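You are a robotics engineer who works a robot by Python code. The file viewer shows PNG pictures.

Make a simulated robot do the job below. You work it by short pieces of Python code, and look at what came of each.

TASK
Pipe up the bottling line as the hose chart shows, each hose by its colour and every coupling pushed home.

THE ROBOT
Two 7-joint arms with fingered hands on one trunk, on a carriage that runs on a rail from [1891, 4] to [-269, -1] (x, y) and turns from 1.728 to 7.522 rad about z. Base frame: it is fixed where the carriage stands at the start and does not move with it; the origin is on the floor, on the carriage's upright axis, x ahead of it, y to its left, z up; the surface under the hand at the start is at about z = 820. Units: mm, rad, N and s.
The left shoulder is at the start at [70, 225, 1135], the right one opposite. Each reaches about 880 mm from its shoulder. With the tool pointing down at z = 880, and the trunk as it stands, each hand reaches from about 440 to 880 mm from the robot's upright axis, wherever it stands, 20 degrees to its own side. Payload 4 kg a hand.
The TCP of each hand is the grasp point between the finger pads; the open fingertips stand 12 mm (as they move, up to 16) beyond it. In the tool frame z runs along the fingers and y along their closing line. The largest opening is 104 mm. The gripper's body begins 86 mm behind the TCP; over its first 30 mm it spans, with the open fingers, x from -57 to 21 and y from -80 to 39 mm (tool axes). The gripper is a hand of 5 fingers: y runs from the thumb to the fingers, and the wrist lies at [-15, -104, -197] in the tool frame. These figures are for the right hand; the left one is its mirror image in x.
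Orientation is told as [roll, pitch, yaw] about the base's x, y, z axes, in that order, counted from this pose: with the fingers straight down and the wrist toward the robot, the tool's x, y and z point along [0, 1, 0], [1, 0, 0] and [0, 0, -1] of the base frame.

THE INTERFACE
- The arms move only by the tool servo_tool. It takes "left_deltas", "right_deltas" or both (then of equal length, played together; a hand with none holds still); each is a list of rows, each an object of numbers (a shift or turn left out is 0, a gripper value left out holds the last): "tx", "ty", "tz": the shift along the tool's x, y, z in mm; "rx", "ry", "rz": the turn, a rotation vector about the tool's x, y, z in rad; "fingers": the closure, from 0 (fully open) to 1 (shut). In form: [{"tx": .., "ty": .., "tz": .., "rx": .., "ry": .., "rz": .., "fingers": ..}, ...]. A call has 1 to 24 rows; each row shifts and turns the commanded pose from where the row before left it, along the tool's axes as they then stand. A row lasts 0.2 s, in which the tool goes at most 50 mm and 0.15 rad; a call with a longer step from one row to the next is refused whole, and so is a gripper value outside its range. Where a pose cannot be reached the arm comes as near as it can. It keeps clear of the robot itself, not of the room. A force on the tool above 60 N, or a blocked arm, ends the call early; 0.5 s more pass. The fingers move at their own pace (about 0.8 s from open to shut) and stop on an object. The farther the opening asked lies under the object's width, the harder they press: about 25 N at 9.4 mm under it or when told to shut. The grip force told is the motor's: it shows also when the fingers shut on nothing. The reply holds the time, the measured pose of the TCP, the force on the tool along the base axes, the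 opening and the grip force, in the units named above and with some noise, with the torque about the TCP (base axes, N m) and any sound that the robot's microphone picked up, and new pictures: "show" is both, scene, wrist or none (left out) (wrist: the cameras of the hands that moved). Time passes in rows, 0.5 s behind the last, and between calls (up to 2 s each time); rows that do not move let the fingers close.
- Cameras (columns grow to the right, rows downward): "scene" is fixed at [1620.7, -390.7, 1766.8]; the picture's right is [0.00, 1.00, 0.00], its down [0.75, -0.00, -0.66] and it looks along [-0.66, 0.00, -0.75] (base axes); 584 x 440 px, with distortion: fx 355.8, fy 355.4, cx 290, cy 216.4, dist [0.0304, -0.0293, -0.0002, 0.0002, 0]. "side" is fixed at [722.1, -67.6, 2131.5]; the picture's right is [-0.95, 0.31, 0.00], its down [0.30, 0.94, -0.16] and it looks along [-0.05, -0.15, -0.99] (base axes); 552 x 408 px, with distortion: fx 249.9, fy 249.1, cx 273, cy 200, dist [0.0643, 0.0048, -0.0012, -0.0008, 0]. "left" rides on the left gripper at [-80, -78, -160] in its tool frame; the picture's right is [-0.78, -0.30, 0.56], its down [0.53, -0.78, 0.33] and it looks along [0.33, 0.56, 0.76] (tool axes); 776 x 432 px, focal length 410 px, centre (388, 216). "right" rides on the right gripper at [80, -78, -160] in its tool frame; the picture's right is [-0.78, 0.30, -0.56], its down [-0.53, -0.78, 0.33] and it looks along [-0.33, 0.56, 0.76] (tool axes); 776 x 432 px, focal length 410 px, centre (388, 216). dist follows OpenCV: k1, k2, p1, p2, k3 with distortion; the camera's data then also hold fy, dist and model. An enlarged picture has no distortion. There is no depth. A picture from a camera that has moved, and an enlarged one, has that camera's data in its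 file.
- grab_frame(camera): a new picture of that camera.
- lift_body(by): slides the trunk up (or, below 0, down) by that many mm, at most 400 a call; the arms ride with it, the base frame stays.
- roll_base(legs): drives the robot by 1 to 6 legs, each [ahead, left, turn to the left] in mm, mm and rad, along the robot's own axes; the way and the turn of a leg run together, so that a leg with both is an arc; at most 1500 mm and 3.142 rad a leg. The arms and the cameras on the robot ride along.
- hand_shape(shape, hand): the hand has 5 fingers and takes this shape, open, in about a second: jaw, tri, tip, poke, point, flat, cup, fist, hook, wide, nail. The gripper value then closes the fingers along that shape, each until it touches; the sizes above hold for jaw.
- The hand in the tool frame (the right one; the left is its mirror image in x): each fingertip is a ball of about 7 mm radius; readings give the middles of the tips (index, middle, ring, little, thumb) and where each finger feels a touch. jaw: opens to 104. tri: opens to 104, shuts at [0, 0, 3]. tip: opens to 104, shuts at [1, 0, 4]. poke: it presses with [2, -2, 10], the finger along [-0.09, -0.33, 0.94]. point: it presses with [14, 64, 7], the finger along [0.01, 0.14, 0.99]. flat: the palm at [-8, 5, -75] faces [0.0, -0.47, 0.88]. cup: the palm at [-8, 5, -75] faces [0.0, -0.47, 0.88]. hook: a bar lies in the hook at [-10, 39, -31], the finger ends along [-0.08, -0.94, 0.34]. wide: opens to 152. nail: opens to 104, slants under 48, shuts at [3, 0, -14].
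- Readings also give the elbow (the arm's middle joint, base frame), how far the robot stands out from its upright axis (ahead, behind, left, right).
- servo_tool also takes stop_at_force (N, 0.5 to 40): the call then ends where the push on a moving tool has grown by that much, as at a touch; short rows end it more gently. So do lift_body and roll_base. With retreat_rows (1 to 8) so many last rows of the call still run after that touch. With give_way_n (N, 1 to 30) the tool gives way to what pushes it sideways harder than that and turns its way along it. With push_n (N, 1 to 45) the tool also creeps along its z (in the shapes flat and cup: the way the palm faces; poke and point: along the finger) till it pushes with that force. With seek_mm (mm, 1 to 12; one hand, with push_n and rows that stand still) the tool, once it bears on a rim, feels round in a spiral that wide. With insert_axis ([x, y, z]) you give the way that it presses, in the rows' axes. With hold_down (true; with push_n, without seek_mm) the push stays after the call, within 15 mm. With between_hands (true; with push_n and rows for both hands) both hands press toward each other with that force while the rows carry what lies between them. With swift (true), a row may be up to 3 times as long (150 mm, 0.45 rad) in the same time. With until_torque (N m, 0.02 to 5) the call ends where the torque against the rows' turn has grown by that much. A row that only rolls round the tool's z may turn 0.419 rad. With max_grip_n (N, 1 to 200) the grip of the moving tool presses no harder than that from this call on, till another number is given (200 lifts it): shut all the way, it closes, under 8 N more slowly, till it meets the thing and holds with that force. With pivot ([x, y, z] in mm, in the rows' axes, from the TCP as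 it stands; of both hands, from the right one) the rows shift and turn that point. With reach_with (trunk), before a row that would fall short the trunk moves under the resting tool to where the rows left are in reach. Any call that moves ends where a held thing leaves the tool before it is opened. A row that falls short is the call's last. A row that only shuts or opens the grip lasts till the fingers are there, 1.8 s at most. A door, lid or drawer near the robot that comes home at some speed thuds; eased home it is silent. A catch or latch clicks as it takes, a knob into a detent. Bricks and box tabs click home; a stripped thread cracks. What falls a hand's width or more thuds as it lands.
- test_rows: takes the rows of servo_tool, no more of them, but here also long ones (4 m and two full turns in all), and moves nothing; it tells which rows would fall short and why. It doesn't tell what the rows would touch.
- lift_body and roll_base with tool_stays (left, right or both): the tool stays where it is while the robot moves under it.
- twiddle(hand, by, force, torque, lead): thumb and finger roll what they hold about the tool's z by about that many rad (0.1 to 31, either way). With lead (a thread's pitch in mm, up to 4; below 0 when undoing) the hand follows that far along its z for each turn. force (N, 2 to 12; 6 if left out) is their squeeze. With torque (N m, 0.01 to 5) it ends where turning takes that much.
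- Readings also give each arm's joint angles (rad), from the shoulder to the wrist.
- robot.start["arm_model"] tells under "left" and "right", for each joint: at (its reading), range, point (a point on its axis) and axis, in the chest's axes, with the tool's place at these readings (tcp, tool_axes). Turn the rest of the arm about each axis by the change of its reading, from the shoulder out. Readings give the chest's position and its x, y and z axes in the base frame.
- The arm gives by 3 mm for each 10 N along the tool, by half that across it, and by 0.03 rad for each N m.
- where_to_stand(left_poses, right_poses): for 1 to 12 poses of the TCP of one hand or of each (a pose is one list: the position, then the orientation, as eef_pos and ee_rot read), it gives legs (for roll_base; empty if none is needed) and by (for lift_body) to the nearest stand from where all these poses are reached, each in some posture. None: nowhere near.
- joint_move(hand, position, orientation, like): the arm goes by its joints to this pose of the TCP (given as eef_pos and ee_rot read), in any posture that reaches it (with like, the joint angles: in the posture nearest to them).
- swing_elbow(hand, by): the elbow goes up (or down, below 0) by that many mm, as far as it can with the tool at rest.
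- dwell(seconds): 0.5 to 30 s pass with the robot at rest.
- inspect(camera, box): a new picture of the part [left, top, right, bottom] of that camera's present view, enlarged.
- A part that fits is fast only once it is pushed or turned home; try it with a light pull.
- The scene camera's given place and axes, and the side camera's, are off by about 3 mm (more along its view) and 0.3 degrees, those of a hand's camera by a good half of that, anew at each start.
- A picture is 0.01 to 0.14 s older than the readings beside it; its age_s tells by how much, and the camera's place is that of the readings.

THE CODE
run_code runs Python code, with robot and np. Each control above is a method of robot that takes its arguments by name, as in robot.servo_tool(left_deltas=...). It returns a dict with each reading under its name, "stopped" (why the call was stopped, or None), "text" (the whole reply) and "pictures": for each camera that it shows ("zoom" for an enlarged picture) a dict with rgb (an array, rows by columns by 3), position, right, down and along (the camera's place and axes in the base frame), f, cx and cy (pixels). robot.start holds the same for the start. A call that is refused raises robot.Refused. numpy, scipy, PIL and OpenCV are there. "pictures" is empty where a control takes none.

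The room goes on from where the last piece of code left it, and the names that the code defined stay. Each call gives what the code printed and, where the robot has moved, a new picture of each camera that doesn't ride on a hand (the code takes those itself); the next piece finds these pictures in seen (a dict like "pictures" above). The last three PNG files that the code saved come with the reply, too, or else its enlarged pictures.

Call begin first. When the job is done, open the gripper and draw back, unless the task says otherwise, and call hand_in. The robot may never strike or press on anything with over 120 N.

Request:
begin()

```text
The code runs in /workdir/runs/start0.
time_s: 0.0
left_eef_pos: [557.9, 348.9, 1156.3]
left_ee_rot: [0.0, -0.001, 0.0]
left_contact_force: [0.5, -0.8, 0.1]
left_moment: [0.02, -0.01, -0.01]
left_gripper_width: 103.7
left_gripper_force: 0.0
left_shape: jaw
left_fingertips: [[-5.7, 58.1, 2.3], [11.1, 58.7, 4.0], [28.2, 60.2, 0.0], [43.4, 56.7, -19.0], [0.7, -58.8, 2.4]]
left_joint angles: [1.806, 1.107, -1.199, 1.712, 1.393, -1.597, 0.571]
left_elbow: [232.2, 525.6, 1182.0]
right_eef_pos: [369.8, -380.0, 1155.2]
right_ee_rot: [0.001, -0.001, 0.001]
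right_contact_force: [-0.1, -0.2, -0.4]
right_moment: [0.02, 0.02, -0.01]
right_gripper_width: 103.6
right_gripper_force: 0.0
right_shape: jaw
right_fingertips: [[6.8, 57.4, 3.3], [-10.5, 58.6, 4.1], [-27.8, 58.9, -0.3], [-43.2, 56.9, -18.2], [0.1, -58.9, 1.7]]
right_joint angles: [0.885, 1.524, -0.016, 2.189, -1.478, 1.778, -2.508]
right_elbow: [95.2, -566.0, 1142.2]
trunk travel left (down, up): [-630.0, 310.0]
robot x, y, heading: [-2.4, -3.1, 0.002]
stands out: [2111.0, 489.0, 594.0, 634.0]
chest position: [-1.5, 0.4, 1133.9]
chest axes: [[1.0, 0.0, 0.0], [0.0, 1.0, 0.0], [0.0, 0.0, 1.0]]
at 0 s; pictures: scene, side
```

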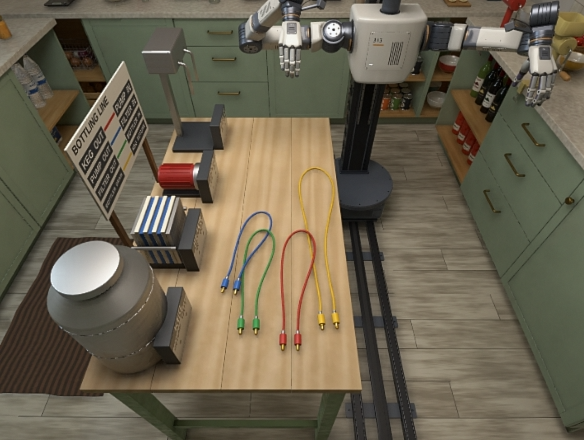

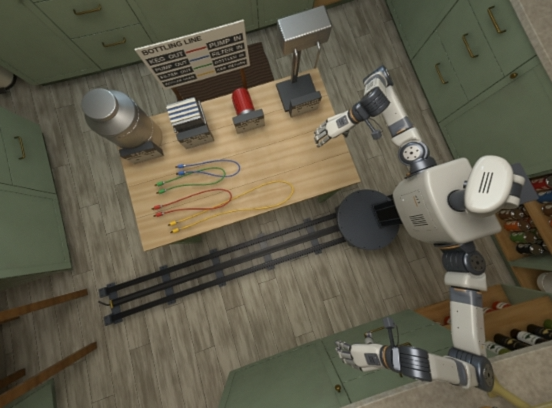

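```python
print(robot.start.keys())
print(robot.start['arm_model'])
from PIL import Image
import cv2
def save(p,name):
    Image.fromarray(np.asarray(p['rgb']).astype(np.uint8)).save(name)
r=robot.inspect(camera='side',box=[130,10,260,110]); save(r['pictures']['zoom'],'a.png'); print(r['text'])
print({k:v for k,v in r['pictures']['zoom'].items() if k!='rgb'}, r['pictures']['zoom']['rgb'].shape)
r=robot.inspect(camera='side',box=[90,70,340,180]); save(r['pictures']['zoom'],'b.png')
r=robot.inspect(camera='scene',box=[200,160,360,360]); save(r['pictures']['zoom'],'c.png')
```

```text
dict_keys(['stopped', 'text', 'time_s', 'left_eef_pos', 'left_ee_rot', 'left_contact_force', 'left_moment', 'left_gripper_width', 'left_gripper_force', 'left_shape', 'left_fingertips', 'left_joint angles', 'left_elbow', 'right_eef_pos', 'right_ee_rot', 'right_contact_force', 'right_moment', 'right_gripper_width', 'right_gripper_force', 'right_shape', 'right_fingertips', 'right_joint angles', 'right_elbow', 'trunk travel left (down, up)', 'robot x, y, heading', 'stands out', 'chest position', 'chest axes', 'pictures', 'arm_model'])
{'left': {'at': [1.80676, 1.10654, -1.19887, 1.71164, 1.39365, -1.59733, 0.56985], 'range': [[-1.15192, 2.96706], [-0.40143, 2.56563], [-2.56563, 2.56563], [0.03491, 2.51327], [-2.86234, 2.86234], [-2.00713, 2.00713], [-3.00197, 3.00197]], 'point': [[70.0, 155.0, 0.0], [70.0, 225.0, 0.0], [114.4, 316.2, 10.7], [232.5, 520.7, 46.6], [310.4, 482.1, 104.2], [453.3, 364.9, 219.1], [486.4, 364.9, 175.2]], 'axis': [[0.0, -1.0, 0.0], [-0.2339, 0.0, 0.9723], [-0.4353, -0.8942, -0.1047], [0.5338, -0.1627, -0.8298], [-0.6567, 0.5385, -0.528], [-0.4303, -0.8425, -0.3241], [-0.6017, 0.0001, 0.7987]], 'slides': [False, False, False, False, False, False, False], 'tcp': [557.7, 349.8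, 21.9], 'tool_axes': [[-0.0008, 1.0, -0.0007], [1.0, 0.0008, -0.0001], [-0.0001, -0.0007, -1.0]]}, 'right': {'at': [0.88436, 1.52402, -0.01553, 2.18882, -1.47777, 1.77884, -2.50751], 'range': [[-1.15192, 2.96706], [-0.40143, 2.56563], [-2.56563, 2.56563], [0.03491, 2.51327], [-2.86234, 2.86234], [-2.00713, 2.00713], [-3.00197, 3.00197]], 'point': [[70.0, -155.0, 0.0], [70.0, -225.0, 0.0], [73.7, -326.9, -3.0], [95.2, -564.6, 5.2], [155.0, -521.6, 79.1], [264.9, -395.5, 218.2], [298.1, -395.5, 174.3]], 'axis': [[0.0, -1.0, 0.0], [-0.6338, 0.0, -0.7735], [0.0361, -0.9989, -0.0296], [-0.7627, -0.0467, 0.6451], [0.5053, 0.5794, 0.6394], [-0.4728, 0.8058, -0.3566], [0.602, -0.0002, -0.7985]], 'slides': [False, False, False, False, False, False, False], 'tcp': [369.4, -380.5, 21.0], 'tool_axes': [[0.0003, 1.0, 0.0], [1.0, -0.0003, 0.0002], [0.0002, 0.0, -1.0]]}}
4.28 times; it has an f, cx and cy of its own
{'position': array([ 722.1,  -67.6, 2131.5]), 'right': array([-0.9519,  0.3064,  0.    ]), 'down': array([ 0.3025,  0.9399, -0.1585]), 'along': array([-0.0486, -0.1509, -0.9874]), 'f': 1070.1, 'cx': 599.5, 'cy': 785.4, 'age_s': 0.094} (411, 552, 3)
at 0 s; pictures: a.png, b.png, c.png
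```

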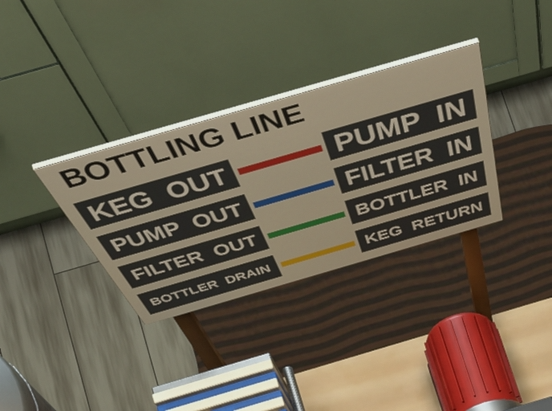

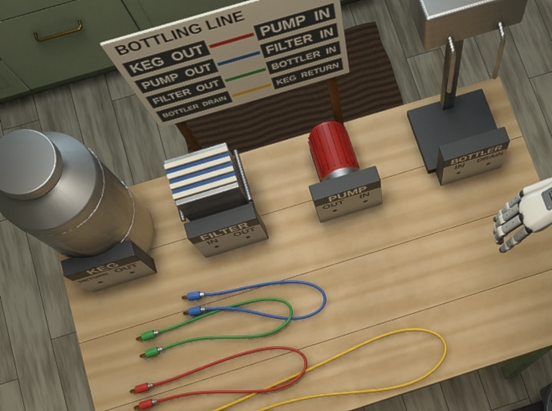

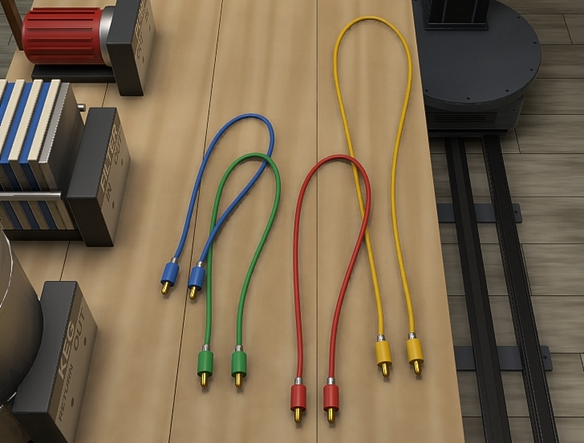

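```python
Z={}
def zoom(cam,box,name=None):
    r=robot.inspect(camera=cam,box=box); p=r['pictures']['zoom']
    if name: Z[name]=p
    return p
ims=[]
for n,b in [('keg',[100,120,180,180]),('fil',[155,105,235,165]),('pump',[210,85,290,145]),('bot',[260,70,340,130])]:
    ims.append(zoom('side',b,'s_'+n)['rgb'])
print([i.shape for i in ims])
Image.fromarray(np.vstack([np.hstack(ims[:2]),np.hstack(ims[2:])])).save('a.png')
ims=[]
for n,b in [('keg',[130,280,230,370]),('fil',[140,195,240,285]),('pump',[160,130,260,220]),('bot',[170,85,270,175])]:
    ims.append(zoom('scene',b,'c_'+n)['rgb'])
print([i.shape for i in ims])
Image.fromarray(np.vstack([np.hstack(ims[:2]),np.hstack(ims[2:])])).save('b.png')
ims=[zoom('scene',[205,265,305,345],'c_p1')['rgb'],zoom('scene',[260,290,360,370],'c_p2')['rgb']]
ims2=[zoom('side',[140,150,220,210],'s_p1')['rgb'],zoom('side',[135,185,215,245],'s_p2')['rgb']]
a=np.hstack(ims);b=np.hstack(ims2)
b=np.pad(b,((0,0),(0,a.shape[1]-b.shape[1]),(0,0)))
Image.fromarray(np.vstack([a,b])).save('c.png')
```

```text
[(411, 552, 3), (411, 552, 3), (411, 552, 3), (411, 552, 3)]
[(443, 584, 3), (443, 584, 3), (443, 584, 3), (443, 584, 3)]
at 0 s; pictures: a.png, b.png, c.png
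```

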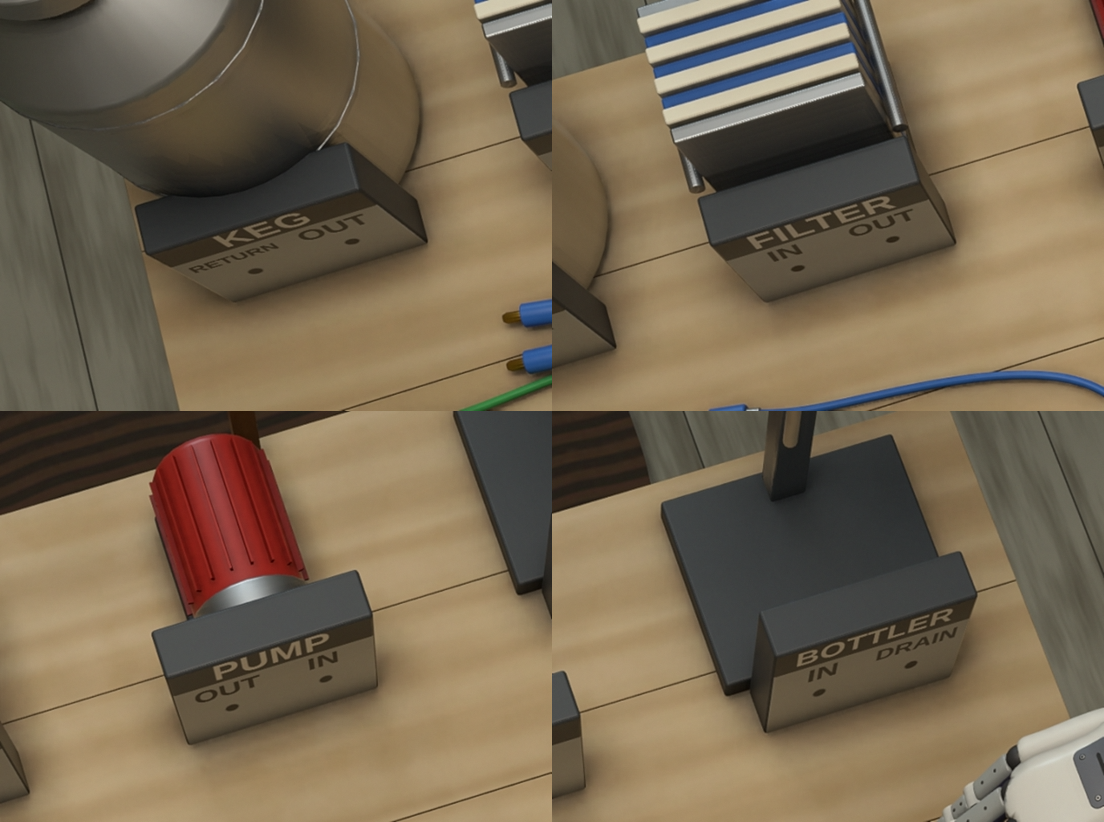

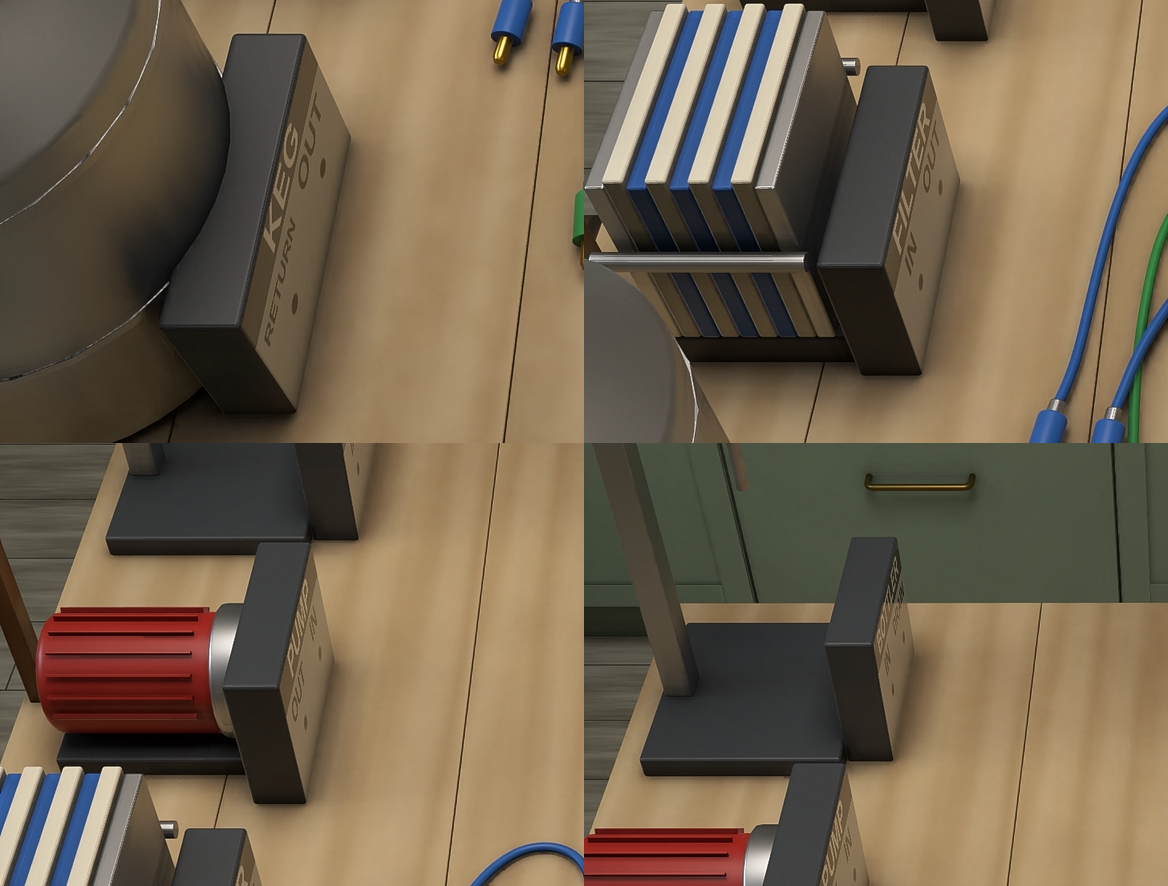

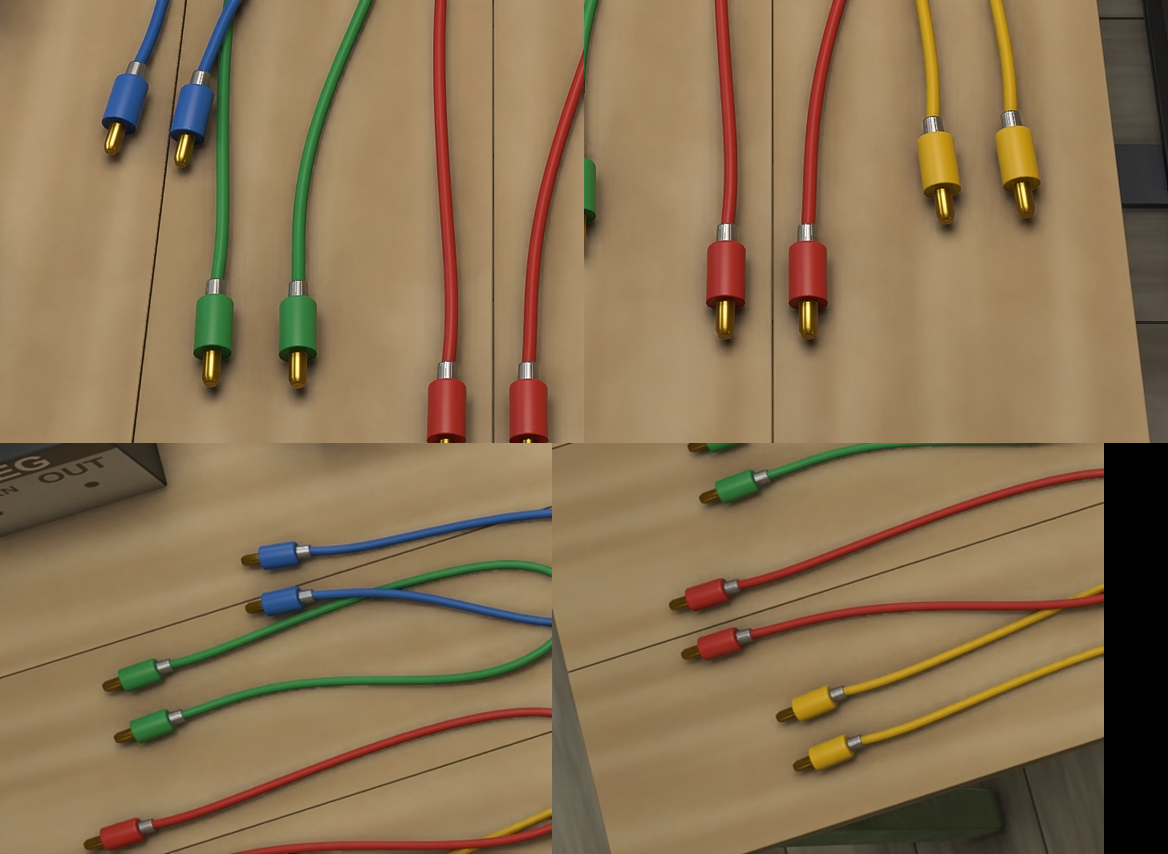

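```python
def ray(p,u,v):
    d=p['along']+p['right']*(u-p['cx'])/p['f']+p['down']*(v-p['cy'])/p['f']
    return np.array(p['position'],float),d/np.linalg.norm(d)
def tri(*rs):
    A=np.zeros((3,3));b=np.zeros(3)
    for o,d in rs:
        M=np.eye(3)-np.outer(d,d);A+=M;b+=M@o
    x=np.linalg.solve(A,b)
    e=[np.linalg.norm((np.eye(3)-np.outer(d,d))@(x-o)) for o,d in rs]
    return x,np.round(e,1)
def proj(p,X):
    d=np.array(X,float)-p['position']
    return np.array([p['cx']+p['f']*(d@p['right'])/(d@p['along']),p['cy']+p['f']*(d@p['down'])/(d@p['along'])])
def onplane(p,u,v,ax,val):
    o,d=ray(p,u,v);return o+d*(val-o[ax])/d[ax]
np.set_printoptions(precision=1,suppress=True)
ports={'keg_ret':('keg',(255,271),(295,303)),'keg_out':('keg',(352,241),(323,168)),
'fil_in':('fil',(797-552,268),(920-584,282)),'fil_out':('fil',(892-552,239),(940-584,195)),
'pump_out':('pump',(232,707-411),(306,722-443)),'pump_in':('pump',(325,679-411),(320,657-443)),
'bot_in':('bot',(819-552,692-411),(894-584,685-443)),'bot_drain':('bot',(910-552,664-411),(904-584,637-443))}
P0={}
for k,(n,s,c) in ports.items():
    x,e=tri(ray(Z['s_'+n],*s),ray(Z['c_'+n],*c));P0[k]=x;print(k,x,e)
corn={'keg top front far':('keg',(357,189),(304,36)),'keg top front near':('keg',(146,253),(241,326)),'keg bot front far':('keg',(427,241),(351,138)),'keg bot front near':('keg',(233,301),(297,412)),
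'fil tf far':('fil',(920-552,180),(928-584,67)),'fil tf near':('fil',(713-552,245),(885-584,266)),'fil bf far':('fil',(955-552,243),(960-584,180)),'fil bf near':('fil',(768-552,302),(922-584,374)),
'pump tf far':('pump',(372,611-411),(310,543-443)),'pump tf near':('pump',(167,677-411),(279,687-443)),'pump bf near':('pump',(190,743-411),(306,803-443)),
'bot tf far':('bot',(976-552,590-411),(897-584,538-443)),'bot tf near':('bot',(774-552,655-411),(873-584,645-443)),'bot bf near':('bot',(766-552,731-411),(893-584,760-443))}
for k,(n,s,c) in corn.items():
    x,e=tri(ray(Z['s_'+n],*s),ray(Z['c_'+n],*c));print(k,x,e)
pl={'b1':(('p1',(241,561-443),(311,551-443)),('p1',(112,156),(138,63))),
'b2':(('p1',(245,608-443),(314,595-443)),('p1',(183,168),(202,72))),
'g1':(('p1',(103,686-443),(172,664-443)),('p1',(211,389),(216,279))),
'g2':(('p1',(114,738-443),(184,716-443)),('p1',(298,390),(298,281))),
'r1':(('p2',(669-552,606-443),(738-552,585-443)),('p2',(725-584,341),(728-584,224))),
'r2':(('p2',(681-552,655-443),(751-552,634-443)),('p2',(808-584,341),(808-584,224))),
'y1':(('p2',(776-552,717-443),(845-552,691-443)),('p2',(946-584,224),(933-584,117))),
'y2':(('p2',(793-552,767-443),(861-552,741-443)),('p2',(1026-584,219),(1010-584,112)))}
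PL={}
for k,(s,c) in pl.items():
    a,e=tri(ray(Z['s_'+s[0]],*s[1]),ray(Z['c_'+c[0]],*c[1]))
    b,e2=tri(ray(Z['s_'+s[0]],*s[2]),ray(Z['c_'+c[0]],*c[2]))
    PL[k]=(a,b)
    print(k,a,e,b,e2,np.linalg.norm(a-b),np.degrees(np.arctan2(*(a-b)[[1,0]])))
```

```text
keg_ret [1257.  -671.   871.4] [1.6 1.6]
keg_out [1181.4 -671.3  871.1] [2. 2.]
fil_in [ 978.8 -671.2  872.3] [2. 2.]
fil_out [ 904.2 -672.9  866.5] [3.2 3.2]
pump_out [ 690.6 -670.1  875.1] [2.9 2.9]
pump_in [ 615.8 -671.   872. ] [3.3 3.3]
bot_in [ 385.3 -667.4  883. ] [3.1 3.1]
bot_drain [ 310.  -668.8  879.6] [3.7 3.7]
keg top front far [1142.1 -673.   944.5] [2. 2.]
keg top front near [1297.4 -672.3  944.3] [2.3 2.3]
keg bot front far [1141.1 -673.1  827.7] [2.9 2.9]
keg bot front near [1297.3 -672.4  828.3] [2.3 2.3]
fil tf far [ 861.4 -673.1  944.1] [3.1 3.1]
fil tf near [1017.9 -672.   943.2] [2.6 2.6]
fil bf far [ 862.5 -672.   830.4] [2.9 2.9]
fil bf near [1017.3 -672.4  827. ] [2.2 2.2]
pump tf far [ 574.2 -673.   948.5] [4.2 4.2]
pump tf near [ 730.7 -671.6  947. ] [3.2 3.2]
pump bf near [ 730.  -672.2  830.6] [3.4 3.4]
bot tf far [ 269.4 -671.6  952.6] [5.7 5.7]
bot tf near [ 425.9 -670.7  951.1] [4.2 4.2]
bot bf near [ 423.3 -671.3  834.3] [4. 4.]
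b1 [1098.2 -590.6  834.9] [2.9 2.9] [1043.3 -581.8  837.5] [1.8 1.8] 55.71817217657013 -9.101925059333213
b2 [1104.9 -552.8  834.4] [3.2 3.2] [1049.8 -546.2  838.9] [1.8 1.8] 55.72294826783198 -6.819698057239443
g1 [1224.9 -526.7  834.2] [2.8 2.8] [1169.  -527.9  836.1] [1.5 1.5] 55.93768976828976 1.2118737935162667
g2 [1226.1 -484.1  835.5] [2.6 2.6] [1170.2 -485.9  835.8] [0.9 0.9] 55.88787630305364 1.9019515344742748
r1 [1268.5 -411.3  833.4] [2. 2.] [1213.  -410.2  837.3] [1.7 1.7] 55.66109711406148 -1.1606666782354047
r2 [1268.6 -372.1  833.5] [1.9 1.9] [1212.8 -370.9  836.7] [1.6 1.6] 55.874573111219014 -1.1602408395800965
y1 [1211.4 -304.   834. ] [2.3 2.3] [1156.1 -307.   836.3] [1.9 1.9] 55.47053615632615 3.0995539651499233
y2 [1208.7 -264.1  833.1] [2. 2.] [1153.8 -267.3  836.7] [1.5 1.5] 55.09839708298804 3.269188499699746
at 0 s; pictures: none, as the robot has not moved
```

```python
a=zoom('side',[250,0,370,90],'s_head')['rgb']; b=zoom('scene',[120,15,240,105],'c_head')['rgb']
def hcat(l):
    h=max(i.shape[0] for i in l); return np.hstack([np.pad(i,((0,h-i.shape[0]),(0,0),(0,0))) for i in l])
def vcat(l):
    w=max(i.shape[1] for i in l); return np.vstack([np.pad(i,((0,0),(0,w-i.shape[1]),(0,0))) for i in l])
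def sv(im,n): Image.fromarray(np.asarray(im).astype(np.uint8)).save(n)
c=zoom('side',[70,70,230,190],'s_k')['rgb']; d=zoom('scene',[30,180,270,380],'c_k')['rgb']
sv(vcat([hcat([a,b]),hcat([c,d])]),'a.png')
a=zoom('scene',[230,0,350,90])['rgb']; b=zoom('side',[300,60,430,170])['rgb']
r=robot.grab_frame(camera='right'); print(r['text']); c=r['pictures']['right']['rgb']
print({k:v for k,v in r['pictures']['right'].items() if k!='rgb'})
sv(vcat([hcat([a,b]),c]),'b.png')
```

```text
taken
{'position': array([ 293.7, -301.1, 1316.5]), 'right': array([ 0.3, -0.8,  0.6]), 'down': array([-0.8, -0.5, -0.3]), 'along': array([ 0.6, -0.3, -0.8]), 'f': 410.4, 'cx': 388.0, 'cy': 216.0, 'age_s': 0.037}
at 0 s; pictures: a.png, b.png
```

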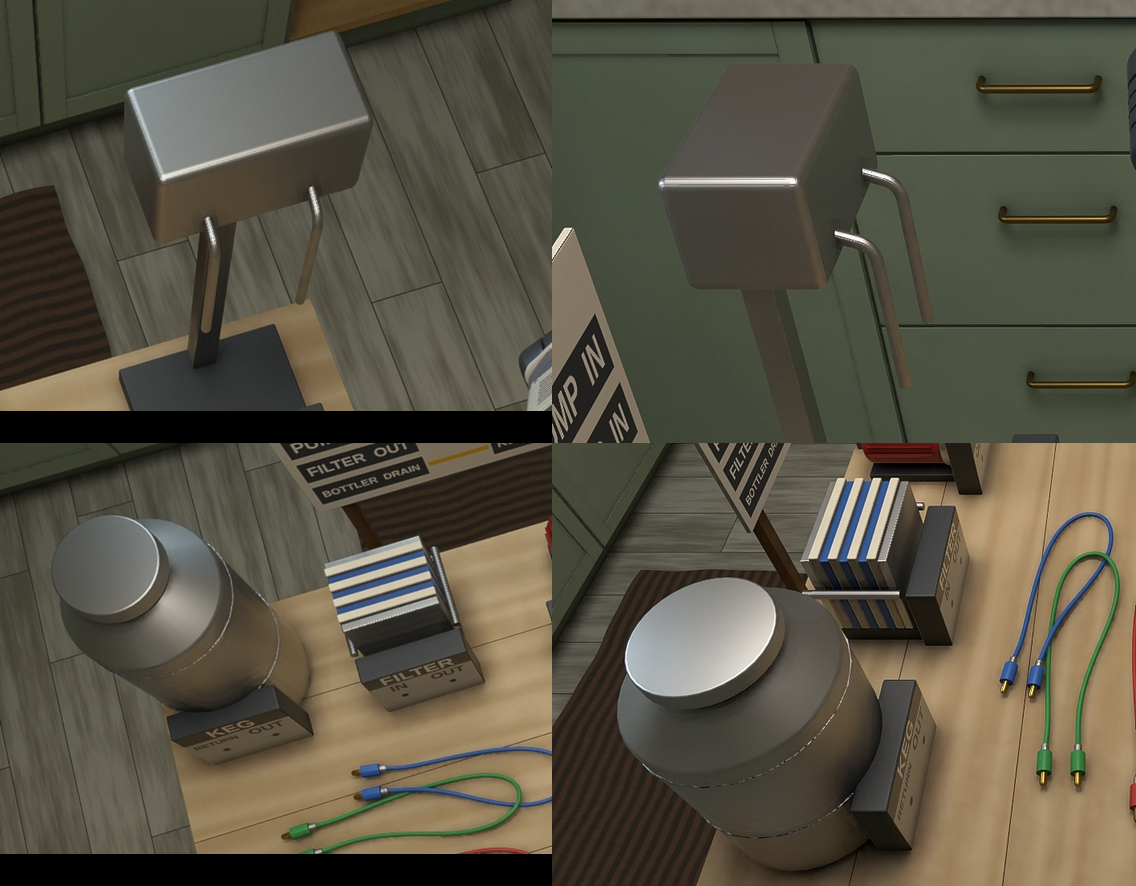

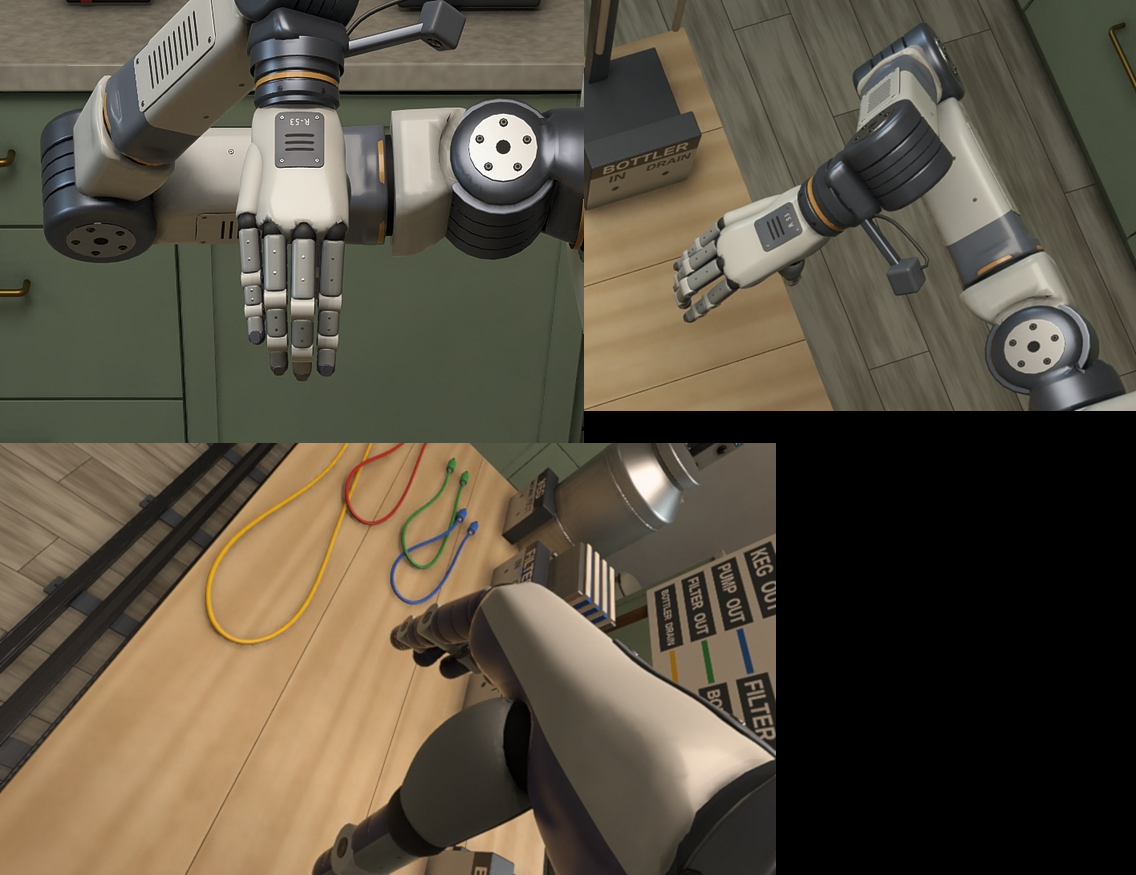

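```python
for k,s,c in [('head tf near',(160,181),(798-552,182)),('head tf far',(372,117),(852-552,66)),('nozzle near tip',(207,333),(906-552,387)),('nozzle far tip',(301,303),(928-552,322)),('nozzle bend',(213,243),(876-552,252))]:
    print(k,*tri(ray(Z['s_head'],*s),ray(Z['c_head'],*c)))
for k,s,c in [('keg lid ctr',(106,568-443),(702-552,637-443)),('filter top near front',(340,621-443),(891-552,561-443)),('filter top far front',(437,596-443),(914-552,483-443))]:
    print(k,*tri(ray(Z['s_k'],*s),ray(Z['c_k'],*c)))
from scipy.spatial.transform import Rotation as Rot
from scipy.optimize import least_squares
R0=np.array([[0,1,0],[1,0,0],[0,0,-1]],float).T
def rpy2R(rpy): return Rot.from_euler('xyz',rpy).as_matrix()@R0
def R2rpy(R): return Rot.from_matrix(R@R0.T).as_euler('xyz')
AM=robot.start['arm_model']
def fk(h,q):
    m=AM[h];R=np.eye(3);t=np.zeros(3);pts=[]
    for i in range(7):
        p=np.array(m['point'][i]);a=np.array(m['axis'][i]);a=a/np.linalg.norm(a)
        pts.append(R@p+t)
        Ri=Rot.from_rotvec(a*(q[i]-m['at'][i])).as_matrix()
        t=R@(p-Ri@p)+t;R=R@Ri
    return R@np.array(m['tcp'])+t,R@np.array(m['tool_axes']).T,np.array(pts)
print(fk('right',robot.start['right_joint angles']))
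r=robot.hand_shape(shape='tri',hand='right');print(r['text'])
r=robot.servo_tool(right_deltas=[{'fingers':0.8}]*2,show='wrist');print(r['text'])
c=r['pictures']['right']['rgb']
a=zoom('scene',[230,0,350,90])['rgb']; b=zoom('side',[300,60,430,170])['rgb']
sv(vcat([hcat([a,b]),c]),'b.png')
```

```text
head tf near [ 443.4 -782.1 1246. ] [2.7 2.7]
head tf far [ 252.  -784.  1246.9] [3. 3.]
nozzle near tip [ 395.5 -753.  1067.3] [0.9 0.9]
nozzle far tip [ 295.9 -753.9 1067.9] [1.9 1.9]
nozzle bend [ 397.4 -757.2 1178.1] [7.1 7.1]
keg lid ctr [1222.1 -801.3 1158.8] [0.1 0.1]
filter top near front [1008.3 -724.1 1010. ] [11.8 11.8]
filter top far front [ 872.3 -721.9 1007.5] [10.3 10.3]
(array([ 369.5, -380.4,   21.1]), array([[-0.,  1.,  0.],
       [ 1.,  0., -0.],
       [-0.,  0., -1.]]), array([[  70. , -155. ,    0. ],
       [  70. , -225. ,    0. ],
       [  73.7, -326.9,   -3. ],
       [  95.2, -564.6,    5.2],
       [ 155. , -521.6,   79.1],
       [ 264.8, -395.4,  218.2],
       [ 298.1, -395.4,  174.3]]))
time_s: 0.9
left_eef_pos: [557.8, 348.9, 1156.3]
left_ee_rot: [0.0, -0.001, 0.0]
left_contact_force: [0.5, -0.9, 0.3]
left_moment: [0.0, 0.03, 0.01]
left_gripper_width: 103.7
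left_gripper_force: 0.1
left_shape: jaw
left_fingertips: [[-5.7, 58.1, 2.3], [11.1, 58.7, 4.0], [28.2, 60.2, 0.0], [43.4, 56.7, -19.0], [0.7, -58.8, 2.4]]
left_joint angles: [1.806, 1.107, -1.199, 1.712, 1.393, -1.597, 0.571]
left_elbow: [232.2, 525.6, 1182.0]
right_eef_pos: [369.7, -380.0, 1155.2]
right_ee_rot: [0.001, -0.001, 0.001]
right_contact_force: [-0.2, 0.6, 0.2]
right_moment: [0.01, -0.03, 0.0]
right_gripper_width: 101.8
right_gripper_force: 0.1
right_shape: tri
right_fingertips: [[9.5, 58.3, 3.1], [-9.2, 59.0, 4.1], [-25.2, -7.6, -50.2], [-37.1, -8.0, -55.7], [0.1, -58.9, 1.7]]
right_joint angles: [0.885, 1.524, -0.016, 2.189, -1.478, 1.778, -2.508]
right_elbow: [95.2, -566.0, 1142.2]
trunk travel left (down, up): [-630.0, 310.0]
robot x, y, heading: [-2.4, -3.1, 0.002]
stands out: [2111.0, 489.0, 594.0, 634.0]
chest position: [-1.5, 0.4, 1133.9]
chest axes: [[1.0, 0.0, 0.0], [0.0, 1.0, 0.0], [0.0, 0.0, 1.0]]
time_s: 3.0
left_eef_pos: [557.8, 348.8, 1156.3]
left_ee_rot: [0.0, -0.001, 0.0]
left_contact_force: [-0.7, -0.2, 0.7]
left_mean force: [-0.1, -0.08, -0.05]
left_moment: [0.0, 0.0, -0.01]
left_gripper_width: 103.7
left_gripper_force: 0.0
left_shape: jaw
left_fingertips: [[-5.7, 58.1, 2.3], [11.1, 58.7, 4.0], [28.2, 60.2, 0.0], [43.4, 56.7, -19.0], [0.7, -58.8, 2.4]]
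left_joint angles: [1.806, 1.107, -1.199, 1.712, 1.393, -1.597, 0.571]
left_elbow: [232.2, 525.6, 1182.0]
right_eef_pos: [369.8, -380.0, 1155.2]
right_ee_rot: [0.001, -0.001, 0.001]
right_contact_force: [-1.0, 0.7, 1.3]
right_mean force: [-0.06, 0.27, 0.11]
right_moment: [0.02, 0.0, -0.02]
right_gripper_width: 20.3
right_gripper_force: 0.1
right_shape: tri
right_fingertips: [[8.9, 16.3, 3.9], [-8.5, 17.2, 3.1], [-24.6, -6.8, -55.1], [-35.9, -8.3, -62.2], [-0.6, -17.3, 3.2]]
right_joint angles: [0.885, 1.524, -0.016, 2.189, -1.478, 1.778, -2.508]
right_elbow: [95.2, -566.0, 1142.2]
right joints allow a turn about the tool's z of: [0.349, -0.524]
trunk travel left (down, up): [-630.0, 310.0]
robot x, y, heading: [-2.4, -3.1, 0.002]
stands out: [2111.0, 489.0, 594.0, 634.0]
chest position: [-1.5, 0.4, 1133.9]
chest axes: [[1.0, 0.0, 0.0], [0.0, 1.0, 0.0], [0.0, 0.0, 1.0]]
at 3 s; pictures: scene, side, b.png
```

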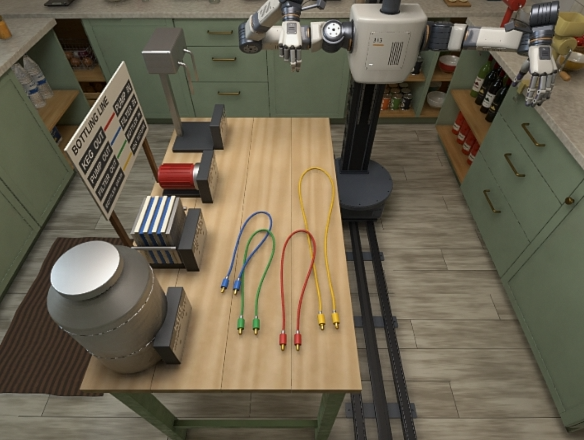

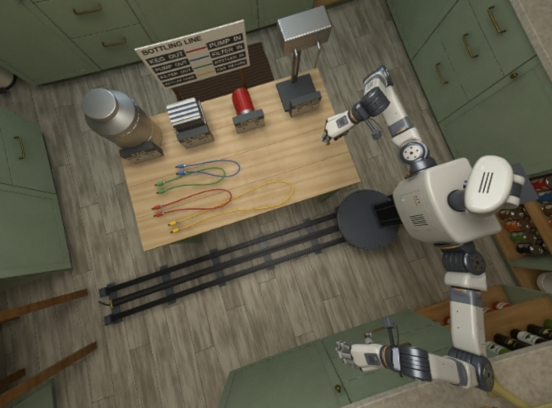

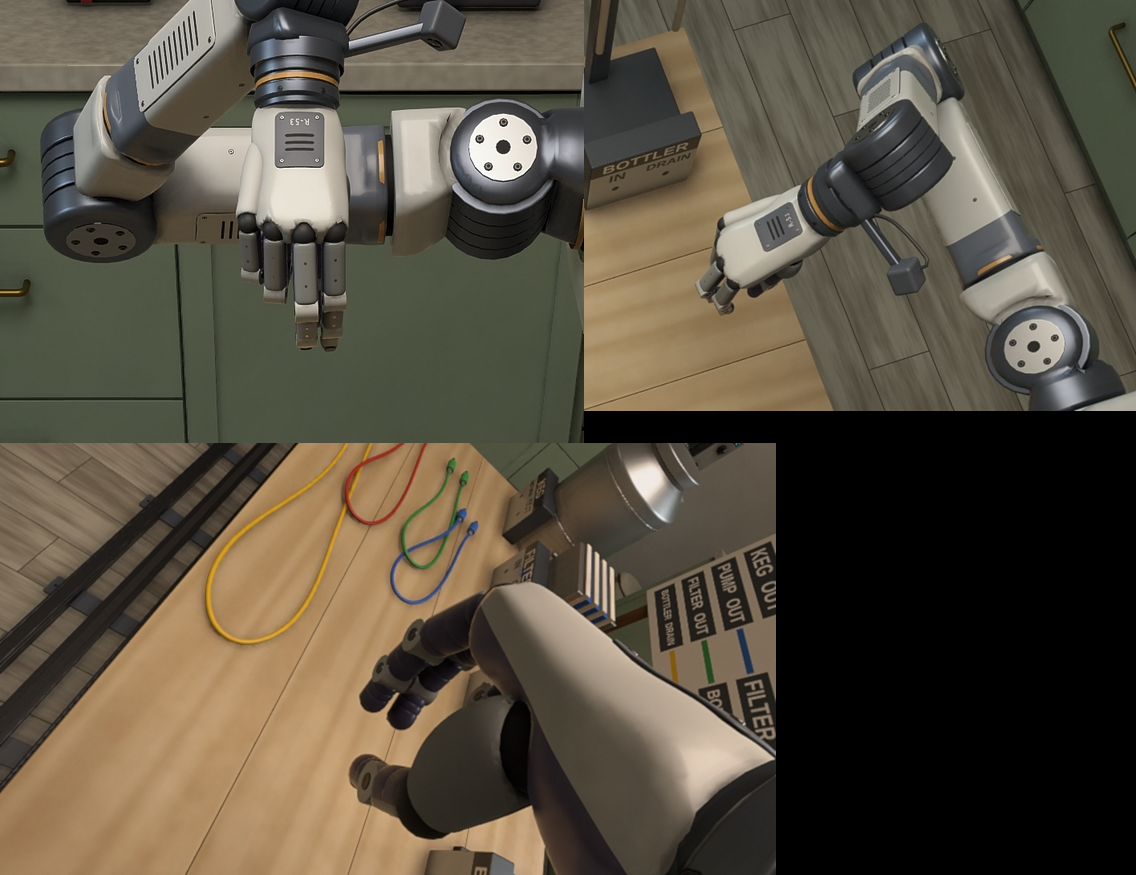

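```python
p=zoom('scene',[215,200,305,270],'c_x'); p2=zoom('scene',[260,215,350,285]); p3=zoom('scene',[190,160,380,350],'c_all')
sv(hcat([p['rgb'],p2['rgb']]),'a.png'); sv(p3['rgb'],'b.png')
def toolR(az,t):
    # az: heading of plug axis (rad), t: lean back of the hand
    f=np.array([np.cos(az),np.sin(az),0]);u=np.array([0,0,1.])
    x=f*np.cos(t)+u*np.sin(t); z=f*np.sin(t)-u*np.cos(t)
    return np.array([x,np.cross(z,x),z]).T
def Rz(a): return Rot.from_euler('z',a).as_matrix()
def ik(h,P,R,X,head,cz,q0=None,n=6,seed=0):
    C=Rz(head);Pl=C.T@(np.array(P)-[X,0,cz]);Rl=C.T@R
    rg=np.array(AM[h]['range']);mid=rg.mean(1);hw=(rg[:,1]-rg[:,0])/2
    def res(q):
        p,Rr,_=fk(h,q)
        return np.r_[(p-Pl)/50,Rot.from_matrix(Rr@Rl.T).as_rotvec()*4,0.03*((q-mid)/hw)**3]
    rng=np.random.default_rng(seed);out=[]
    for i in range(n):
        s=np.array(q0) if (q0 is not None and i==0) else mid+hw*rng.uniform(-.8,.8,7)
        r=least_squares(res,s,bounds=(rg[:,0],rg[:,1]),max_nfev=60)
        if np.linalg.norm(r.fun[:6])<0.03:
            q=r.x; out.append((np.min(hw-np.abs(q-mid)),q,C@fk(h,q)[2][3]+[X,0,cz]))
    out.sort(key=lambda a:-a[0]); return out
np.set_printoptions(precision=2,suppress=True)
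import time;t0=time.time()
t=np.radians(22)
for head in [225,250]:
  for dx in [350,500]:
    for cz in [1250]:
        a=ik('right',[0,-655,870],toolR(-np.pi/2,t),dx,np.radians(head),cz,n=4)
        b=ik('right',[0,-500,832],toolR(0,t),dx-200,np.radians(head),cz,n=4)
        print(head,dx,cz,'ins',a[0] if a else None,'\n      pick',b[0] if b else None)
print(time.time()-t0)
```

```text
225 350 1250 ins None 
      pick (np.float64(0.34855018960104567), array([ 0.9 , -0.05, -1.42,  1.24,  0.86, -0.77,  0.62]), array([-220.59, -105.68, 1041.67]))
225 500 1250 ins None 
      pick (np.float64(0.5169897332726909), array([ 1.13,  0.12, -1.62,  1.07,  1.51, -0.58,  0.18]), array([-139.95,  -94.3 , 1105.47]))
250 350 1250 ins (np.float64(0.5069588287611388), array([ 1.11,  0.11, -1.33,  0.89,  0.35, -1.43,  2.23]), array([  -5.85, -271.41, 1102.96])) 
      pick (np.float64(0.8425738281834623), array([ 0.75,  0.47, -1.22,  1.67,  0.62, -0.85,  0.94]), array([-288.29, -146.09, 1026.21]))
250 500 1250 ins (np.float64(0.6158848284867711), array([ 1.35,  0.25, -1.88,  0.7 , -2.25,  1.04, -0.95]), array([  91.9 , -271.24, 1170.05])) 
      pick (np.float64(0.9493551862981608), array([ 0.92,  0.75, -1.37,  1.56,  1.09, -0.59,  0.61]), array([-212.32, -113.14, 1095.62]))
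2.593977212905884
at 3 s; pictures: a.png, b.png
```

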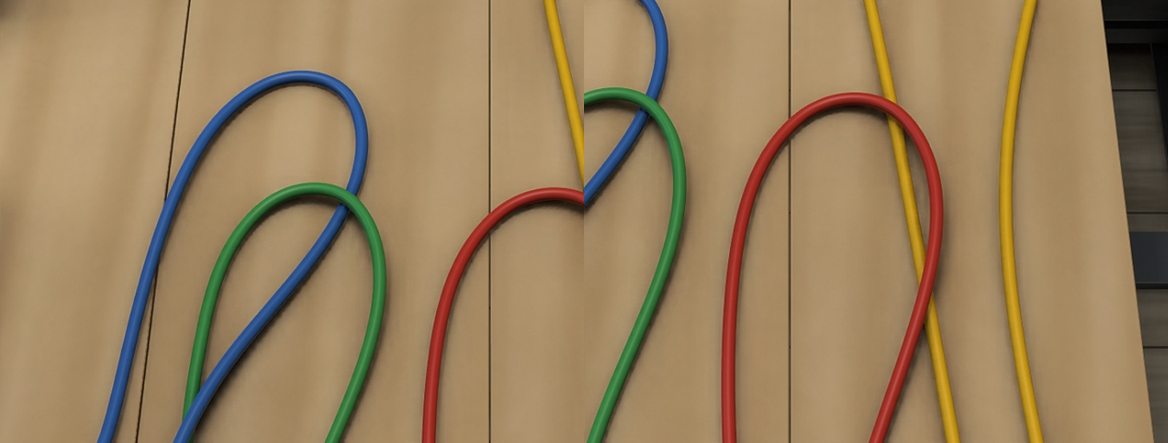

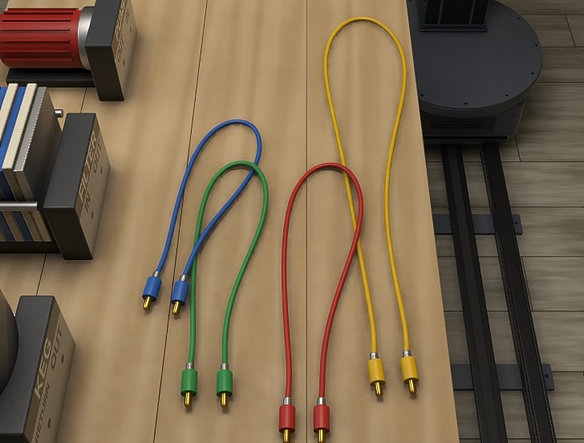

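```python
p=Z['c_all']
H={'blue':[(157,271),(168,235),(180,190),(197,148),(218,126),(240,121),(256,132),(260,155),(245,185),(220,217),(197,245),(183,274)],
'green':[(191,362),(193,320),(193,260),(199,210),(212,180),(240,162),(260,170),(268,198),(259,230),(240,275),(228,320),(225,362)],
'red':[(287,397),(284,330),(284,250),(293,195),(310,171),(330,165),(350,176),(360,205),(355,245),(338,305),(325,360),(321,397)],
'yellow':[(374,352),(368,290),(355,225),(340,160),(328,100),(327,55),(340,25),(360,17),(385,28),(402,60),(403,100),(393,160),(387,220),(394,280),(406,350)]}
for k,v in H.items():
    X=np.array([onplane(p,u,w,2,827) for u,w in v]);print(k,np.linalg.norm(np.diff(X,axis=0),axis=1).sum());print(X[:,:2].round().tolist())
t=np.radians(22)
for head in [255,270,290]:
  for dx in [250,400,550]:
    for cz in [1130,1280]:
        a=ik('right',[0,-655,870],toolR(-np.pi/2,t),dx,np.radians(head),cz,n=5)
        print(head,dx,cz,'ins',a[0] if a else None)
```

```text
blue 604.9850041430434
[[1037.0, -583.0], [980.0, -574.0], [903.0, -565.0], [825.0, -548.0], [781.0, -520.0], [771.0, -487.0], [794.0, -462.0], [839.0, -454.0], [894.0, -474.0], [950.0, -506.0], [996.0, -534.0], [1041.0, -548.0]]
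green 670.9999338391506
[[1165.0, -527.0], [1108.0, -529.0], [1020.0, -537.0], [938.0, -536.0], [885.0, -521.0], [852.0, -483.0], [867.0, -453.0], [917.0, -440.0], [972.0, -451.0], [1043.0, -473.0], [1108.0, -485.0], [1165.0, -485.0]]
red 752.3100516878818
[[1209.0, -410.0], [1122.0, -415.0], [1004.0, -416.0], [912.0, -405.0], [869.0, -381.0], [858.0, -352.0], [878.0, -323.0], [930.0, -311.0], [996.0, -321.0], [1087.0, -346.0], [1162.0, -364.0], [1209.0, -370.0]]
yellow 1294.8235750900924
[[1152.0, -304.0], [1065.0, -307.0], [964.0, -320.0], [848.0, -337.0], [727.0, -352.0], [625.0, -351.0], [551.0, -328.0], [531.0, -293.0], [559.0, -252.0], [637.0, -229.0], [727.0, -235.0], [848.0, -259.0], [955.0, -275.0], [1051.0, -272.0], [1149.0, -265.0]]
255 250 1130 ins (np.float64(0.49070374323704047), array([ 1.64,  0.11, -1.97,  1.18, -2.04,  1.52, -0.54]), array([ -90.58, -332.88, 1146.83]))
255 250 1280 ins (np.float64(0.37304982532530695), array([ 0.89, -0.03, -0.98,  0.9 , -0.05, -1.55,  2.2 ]), array([ -30.15, -277.59, 1074.93]))
255 400 1130 ins (np.float64(0.6157235833277599), array([ 1.61,  0.4 , -1.91,  1.2 , -2.17,  1.39, -0.75]), array([ -29.21, -289.41, 1135.64]))
255 400 1280 ins (np.float64(0.6483157243624944), array([ 1.03,  0.29, -1.24,  0.93,  0.31, -1.36,  2.2 ]), array([  14.96, -266.89, 1114.77]))
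255 550 1130 ins (np.float64(0.7249544320253727), array([ 1.41,  0.57, -1.51,  0.98,  0.75, -1.28,  2.  ]), array([  77.93, -249.69, 1082.55]))
255 550 1280 ins (np.float64(0.5954484203615448), array([ 1.28,  0.39, -1.86,  0.63, -2.24,  0.93, -1.  ]), array([ 128.64, -277.86, 1183.33]))
270 250 1130 ins (np.float64(0.231309871071246), array([ 1.46,  0.57, -1.65,  1.5 , -2.31,  1.78, -0.52]), array([-140.44, -365.59, 1094.69]))
270 250 1280 ins (np.float64(0.32990749251673446), array([ 0.6 ,  0.17, -0.52,  1.27, -0.32, -1.68,  2.03]), array([ -22.81, -275.07, 1012.32]))
270 400 1130 ins (np.float64(0.3970146525279348), array([ 1.38,  0.87, -1.53,  1.51, -2.41,  1.61, -0.77]), array([ -70.92, -301.37, 1085.54]))
270 400 1280 ins (np.float64(0.496419374007917), array([ 0.69,  0.59, -0.75,  1.28,  0.11, -1.51,  2.12]), array([  -3.2 , -265.84, 1065.8 ]))
270 550 1130 ins (np.float64(0.5810812518088424), array([ 1.11,  1.  , -1.1 ,  1.3 ,  0.59, -1.43,  1.99]), array([  48.26, -251.64, 1049.93]))
270 550 1280 ins (np.float64(0.770385184435378), array([ 0.6 ,  0.58, -0.26,  1.05, -0.03, -1.24,  1.72]), array([ 143.52, -249.13, 1054.25]))
290 250 1130 ins (np.float64(0.257307502467538), array([ 0.58, -0.14,  0.46,  1.83,  2.15,  1.69, -1.94]), array([ 168.63, -316.99,  857.3 ]))
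290 250 1280 ins (np.float64(0.33042262509224574), array([ 0.33, -0.07,  0.39,  1.61,  2.32,  1.48, -1.59]), array([ 121.9 , -257.76,  964.99]))
290 400 1130 ins (np.float64(0.3820679513781151), array([ 0.8 ,  1.42, -0.97,  1.78, -2.42,  1.63, -0.72]), array([ -81.74, -309.82, 1091.44]))
290 400 1280 ins (np.float64(0.45035752194288414), array([ 0.09,  0.69,  0.07,  1.57, -0.04, -1.56,  1.95]), array([  24.05, -258.03, 1020.81]))
290 550 1130 ins (np.float64(0.5499516547209309), array([ 1.44,  0.15,  1.69,  1.53, -1.21, -0.75,  0.24]), array([ 409.71, -476.91, 1084.35]))
290 550 1280 ins (np.float64(0.8239419411146625), array([-0.05,  1.12, -0.07,  1.31,  0.4 , -1.18,  2.08]), array([  80.11, -258.1 , 1128.57]))
at 3 s; pictures: none, as the robot has not moved
```

```python
print({k:v for k,v in seen['scene'].items() if k!='rgb'})
def ray(p,u,v):
    if 'dist' in p and p['dist'] is not None:
        K=np.array([[p['f'],0,p['cx']],[0,p.get('fy',p['f']),p['cy']],[0,0,1.]])
        a,b=cv2.undistortPoints(np.array([[[u,v]]],float),K,np.array(p['dist'],float))[0,0]
    else: a,b=(u-p['cx'])/p['f'],(v-p['cy'])/p['f']
    d=p['along']+p['right']*a+p['down']*b
    return np.array(p['position'],float),d/np.linalg.norm(d)
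sc=seen['scene'];sd=seen['side']
for u,v in [(463,195),(510,300),(562,430),(440,125)]: print('floor',onplane(sc,u,v,2,0))
for u,v in [(495,60),(584,170),(400,18),(150,18)]: print('top',onplane(sc,u,v,2,900))
for u,v in [(330,118),(361,390),(81,390)]: print('table',onplane(sc,u,v,2,822))
for u,v in [(230,375),(330,338),(70,262),(45,140),(90,290),(100,345),(103,305)]: print('side floor',onplane(sd,u,v,2,0))
for q in [[0,0.2,0,0.1,0,0,0],[-0.3,0.25,0,0.6,0,0,0],[-0.6,0.25,0,1.4,0,0,0],[0,0.3,1.57,1.2,0,0,0],[0,0.3,-1.57,1.2,0,0,0]]:
    p,R,pts=fk('left',q);print(q,p,R2rpy(R),pts[3],pts[5],p+R@[-80,-78,-160])
```

```text
{'position': array([1620.7, -390.7, 1766.8]), 'right': array([0., 1., 0.]), 'down': array([ 0.75, -0.  , -0.66]), 'along': array([-0.66,  0.  , -0.75]), 'f': 355.8, 'cx': 290.0, 'cy': 216.4, 'fy': 355.4, 'dist': array([ 0.03, -0.03, -0.  ,  0.  ,  0.  ]), 'model': 'radial', 'age_s': 0.06}
floor [-133.28  812.24    0.  ]
floor [672.67 808.06   0.  ]
floor [1296.14  783.92    0.  ]
floor [-970.51  884.98    0.  ]
top [-233.72  683.04  900.  ]
top [632.8  679.47 900.  ]
top [-808.02  303.16  900.  ]
top [ -809.13 -1269.9    900.  ]
table [ 175.94 -203.03  822.  ]
table [1359.13 -215.64  822.  ]
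table [1358.09 -905.05  822.  ]
side floor [1337.05  786.23    0.  ]
side floor [529.   782.17   0.  ]
side floor [2308.32 -409.27    0.  ]
side floor [ 2300.18 -1476.54     0.  ]
side floor [2205.1  -148.32    0.  ]
side floor [2201.42  267.55    0.  ]
side floor [2133.71   -5.91    0.  ]
[0, 0.2, 0, 0.1, 0, 0, 0] [  89.04  385.68 -868.53] [0.23 0.53 0.12] [  90.05  292.58 -333.24] [ 102.14  356.16 -647.23] [ 105.4   272.06 -710.71]
[-0.3, 0.25, 0, 0.6, 0, 0, 0] [ 101.99  412.55 -842.55] [0.25 0.34 0.01] [  -8.2   309.15 -320.65] [  69.82  377.21 -624.08] [  75.46  294.62 -689.35]
[-0.6, 0.25, 0, 1.4, 0, 0, 0] [ 250.1   330.68 -698.61] [ 0.21 -0.14 -0.17] [ -99.47  309.15 -283.22] [ 117.45  327.39 -518.59] [ 136.14  237.54 -570.46]
[0, 0.3, 1.57, 1.2, 0, 0, 0] [  85.59  879.63 -412.25] [ 0.   -0.85  1.57] [  70.05  344.6  -318.92] [  70.38  662.36 -361.47] [ 165.45  707.68 -366.01]
[0, 0.3, -1.57, 1.2, 0, 0, 0] [  55.36  -82.47 -709.93] [ 0.   -0.25 -1.57] [  70.09  306.39 -330.74] [  70.24   68.18 -545.31] [ -24.76   33.21 -574.71]
at 3 s; pictures: none, as the robot has not moved
```

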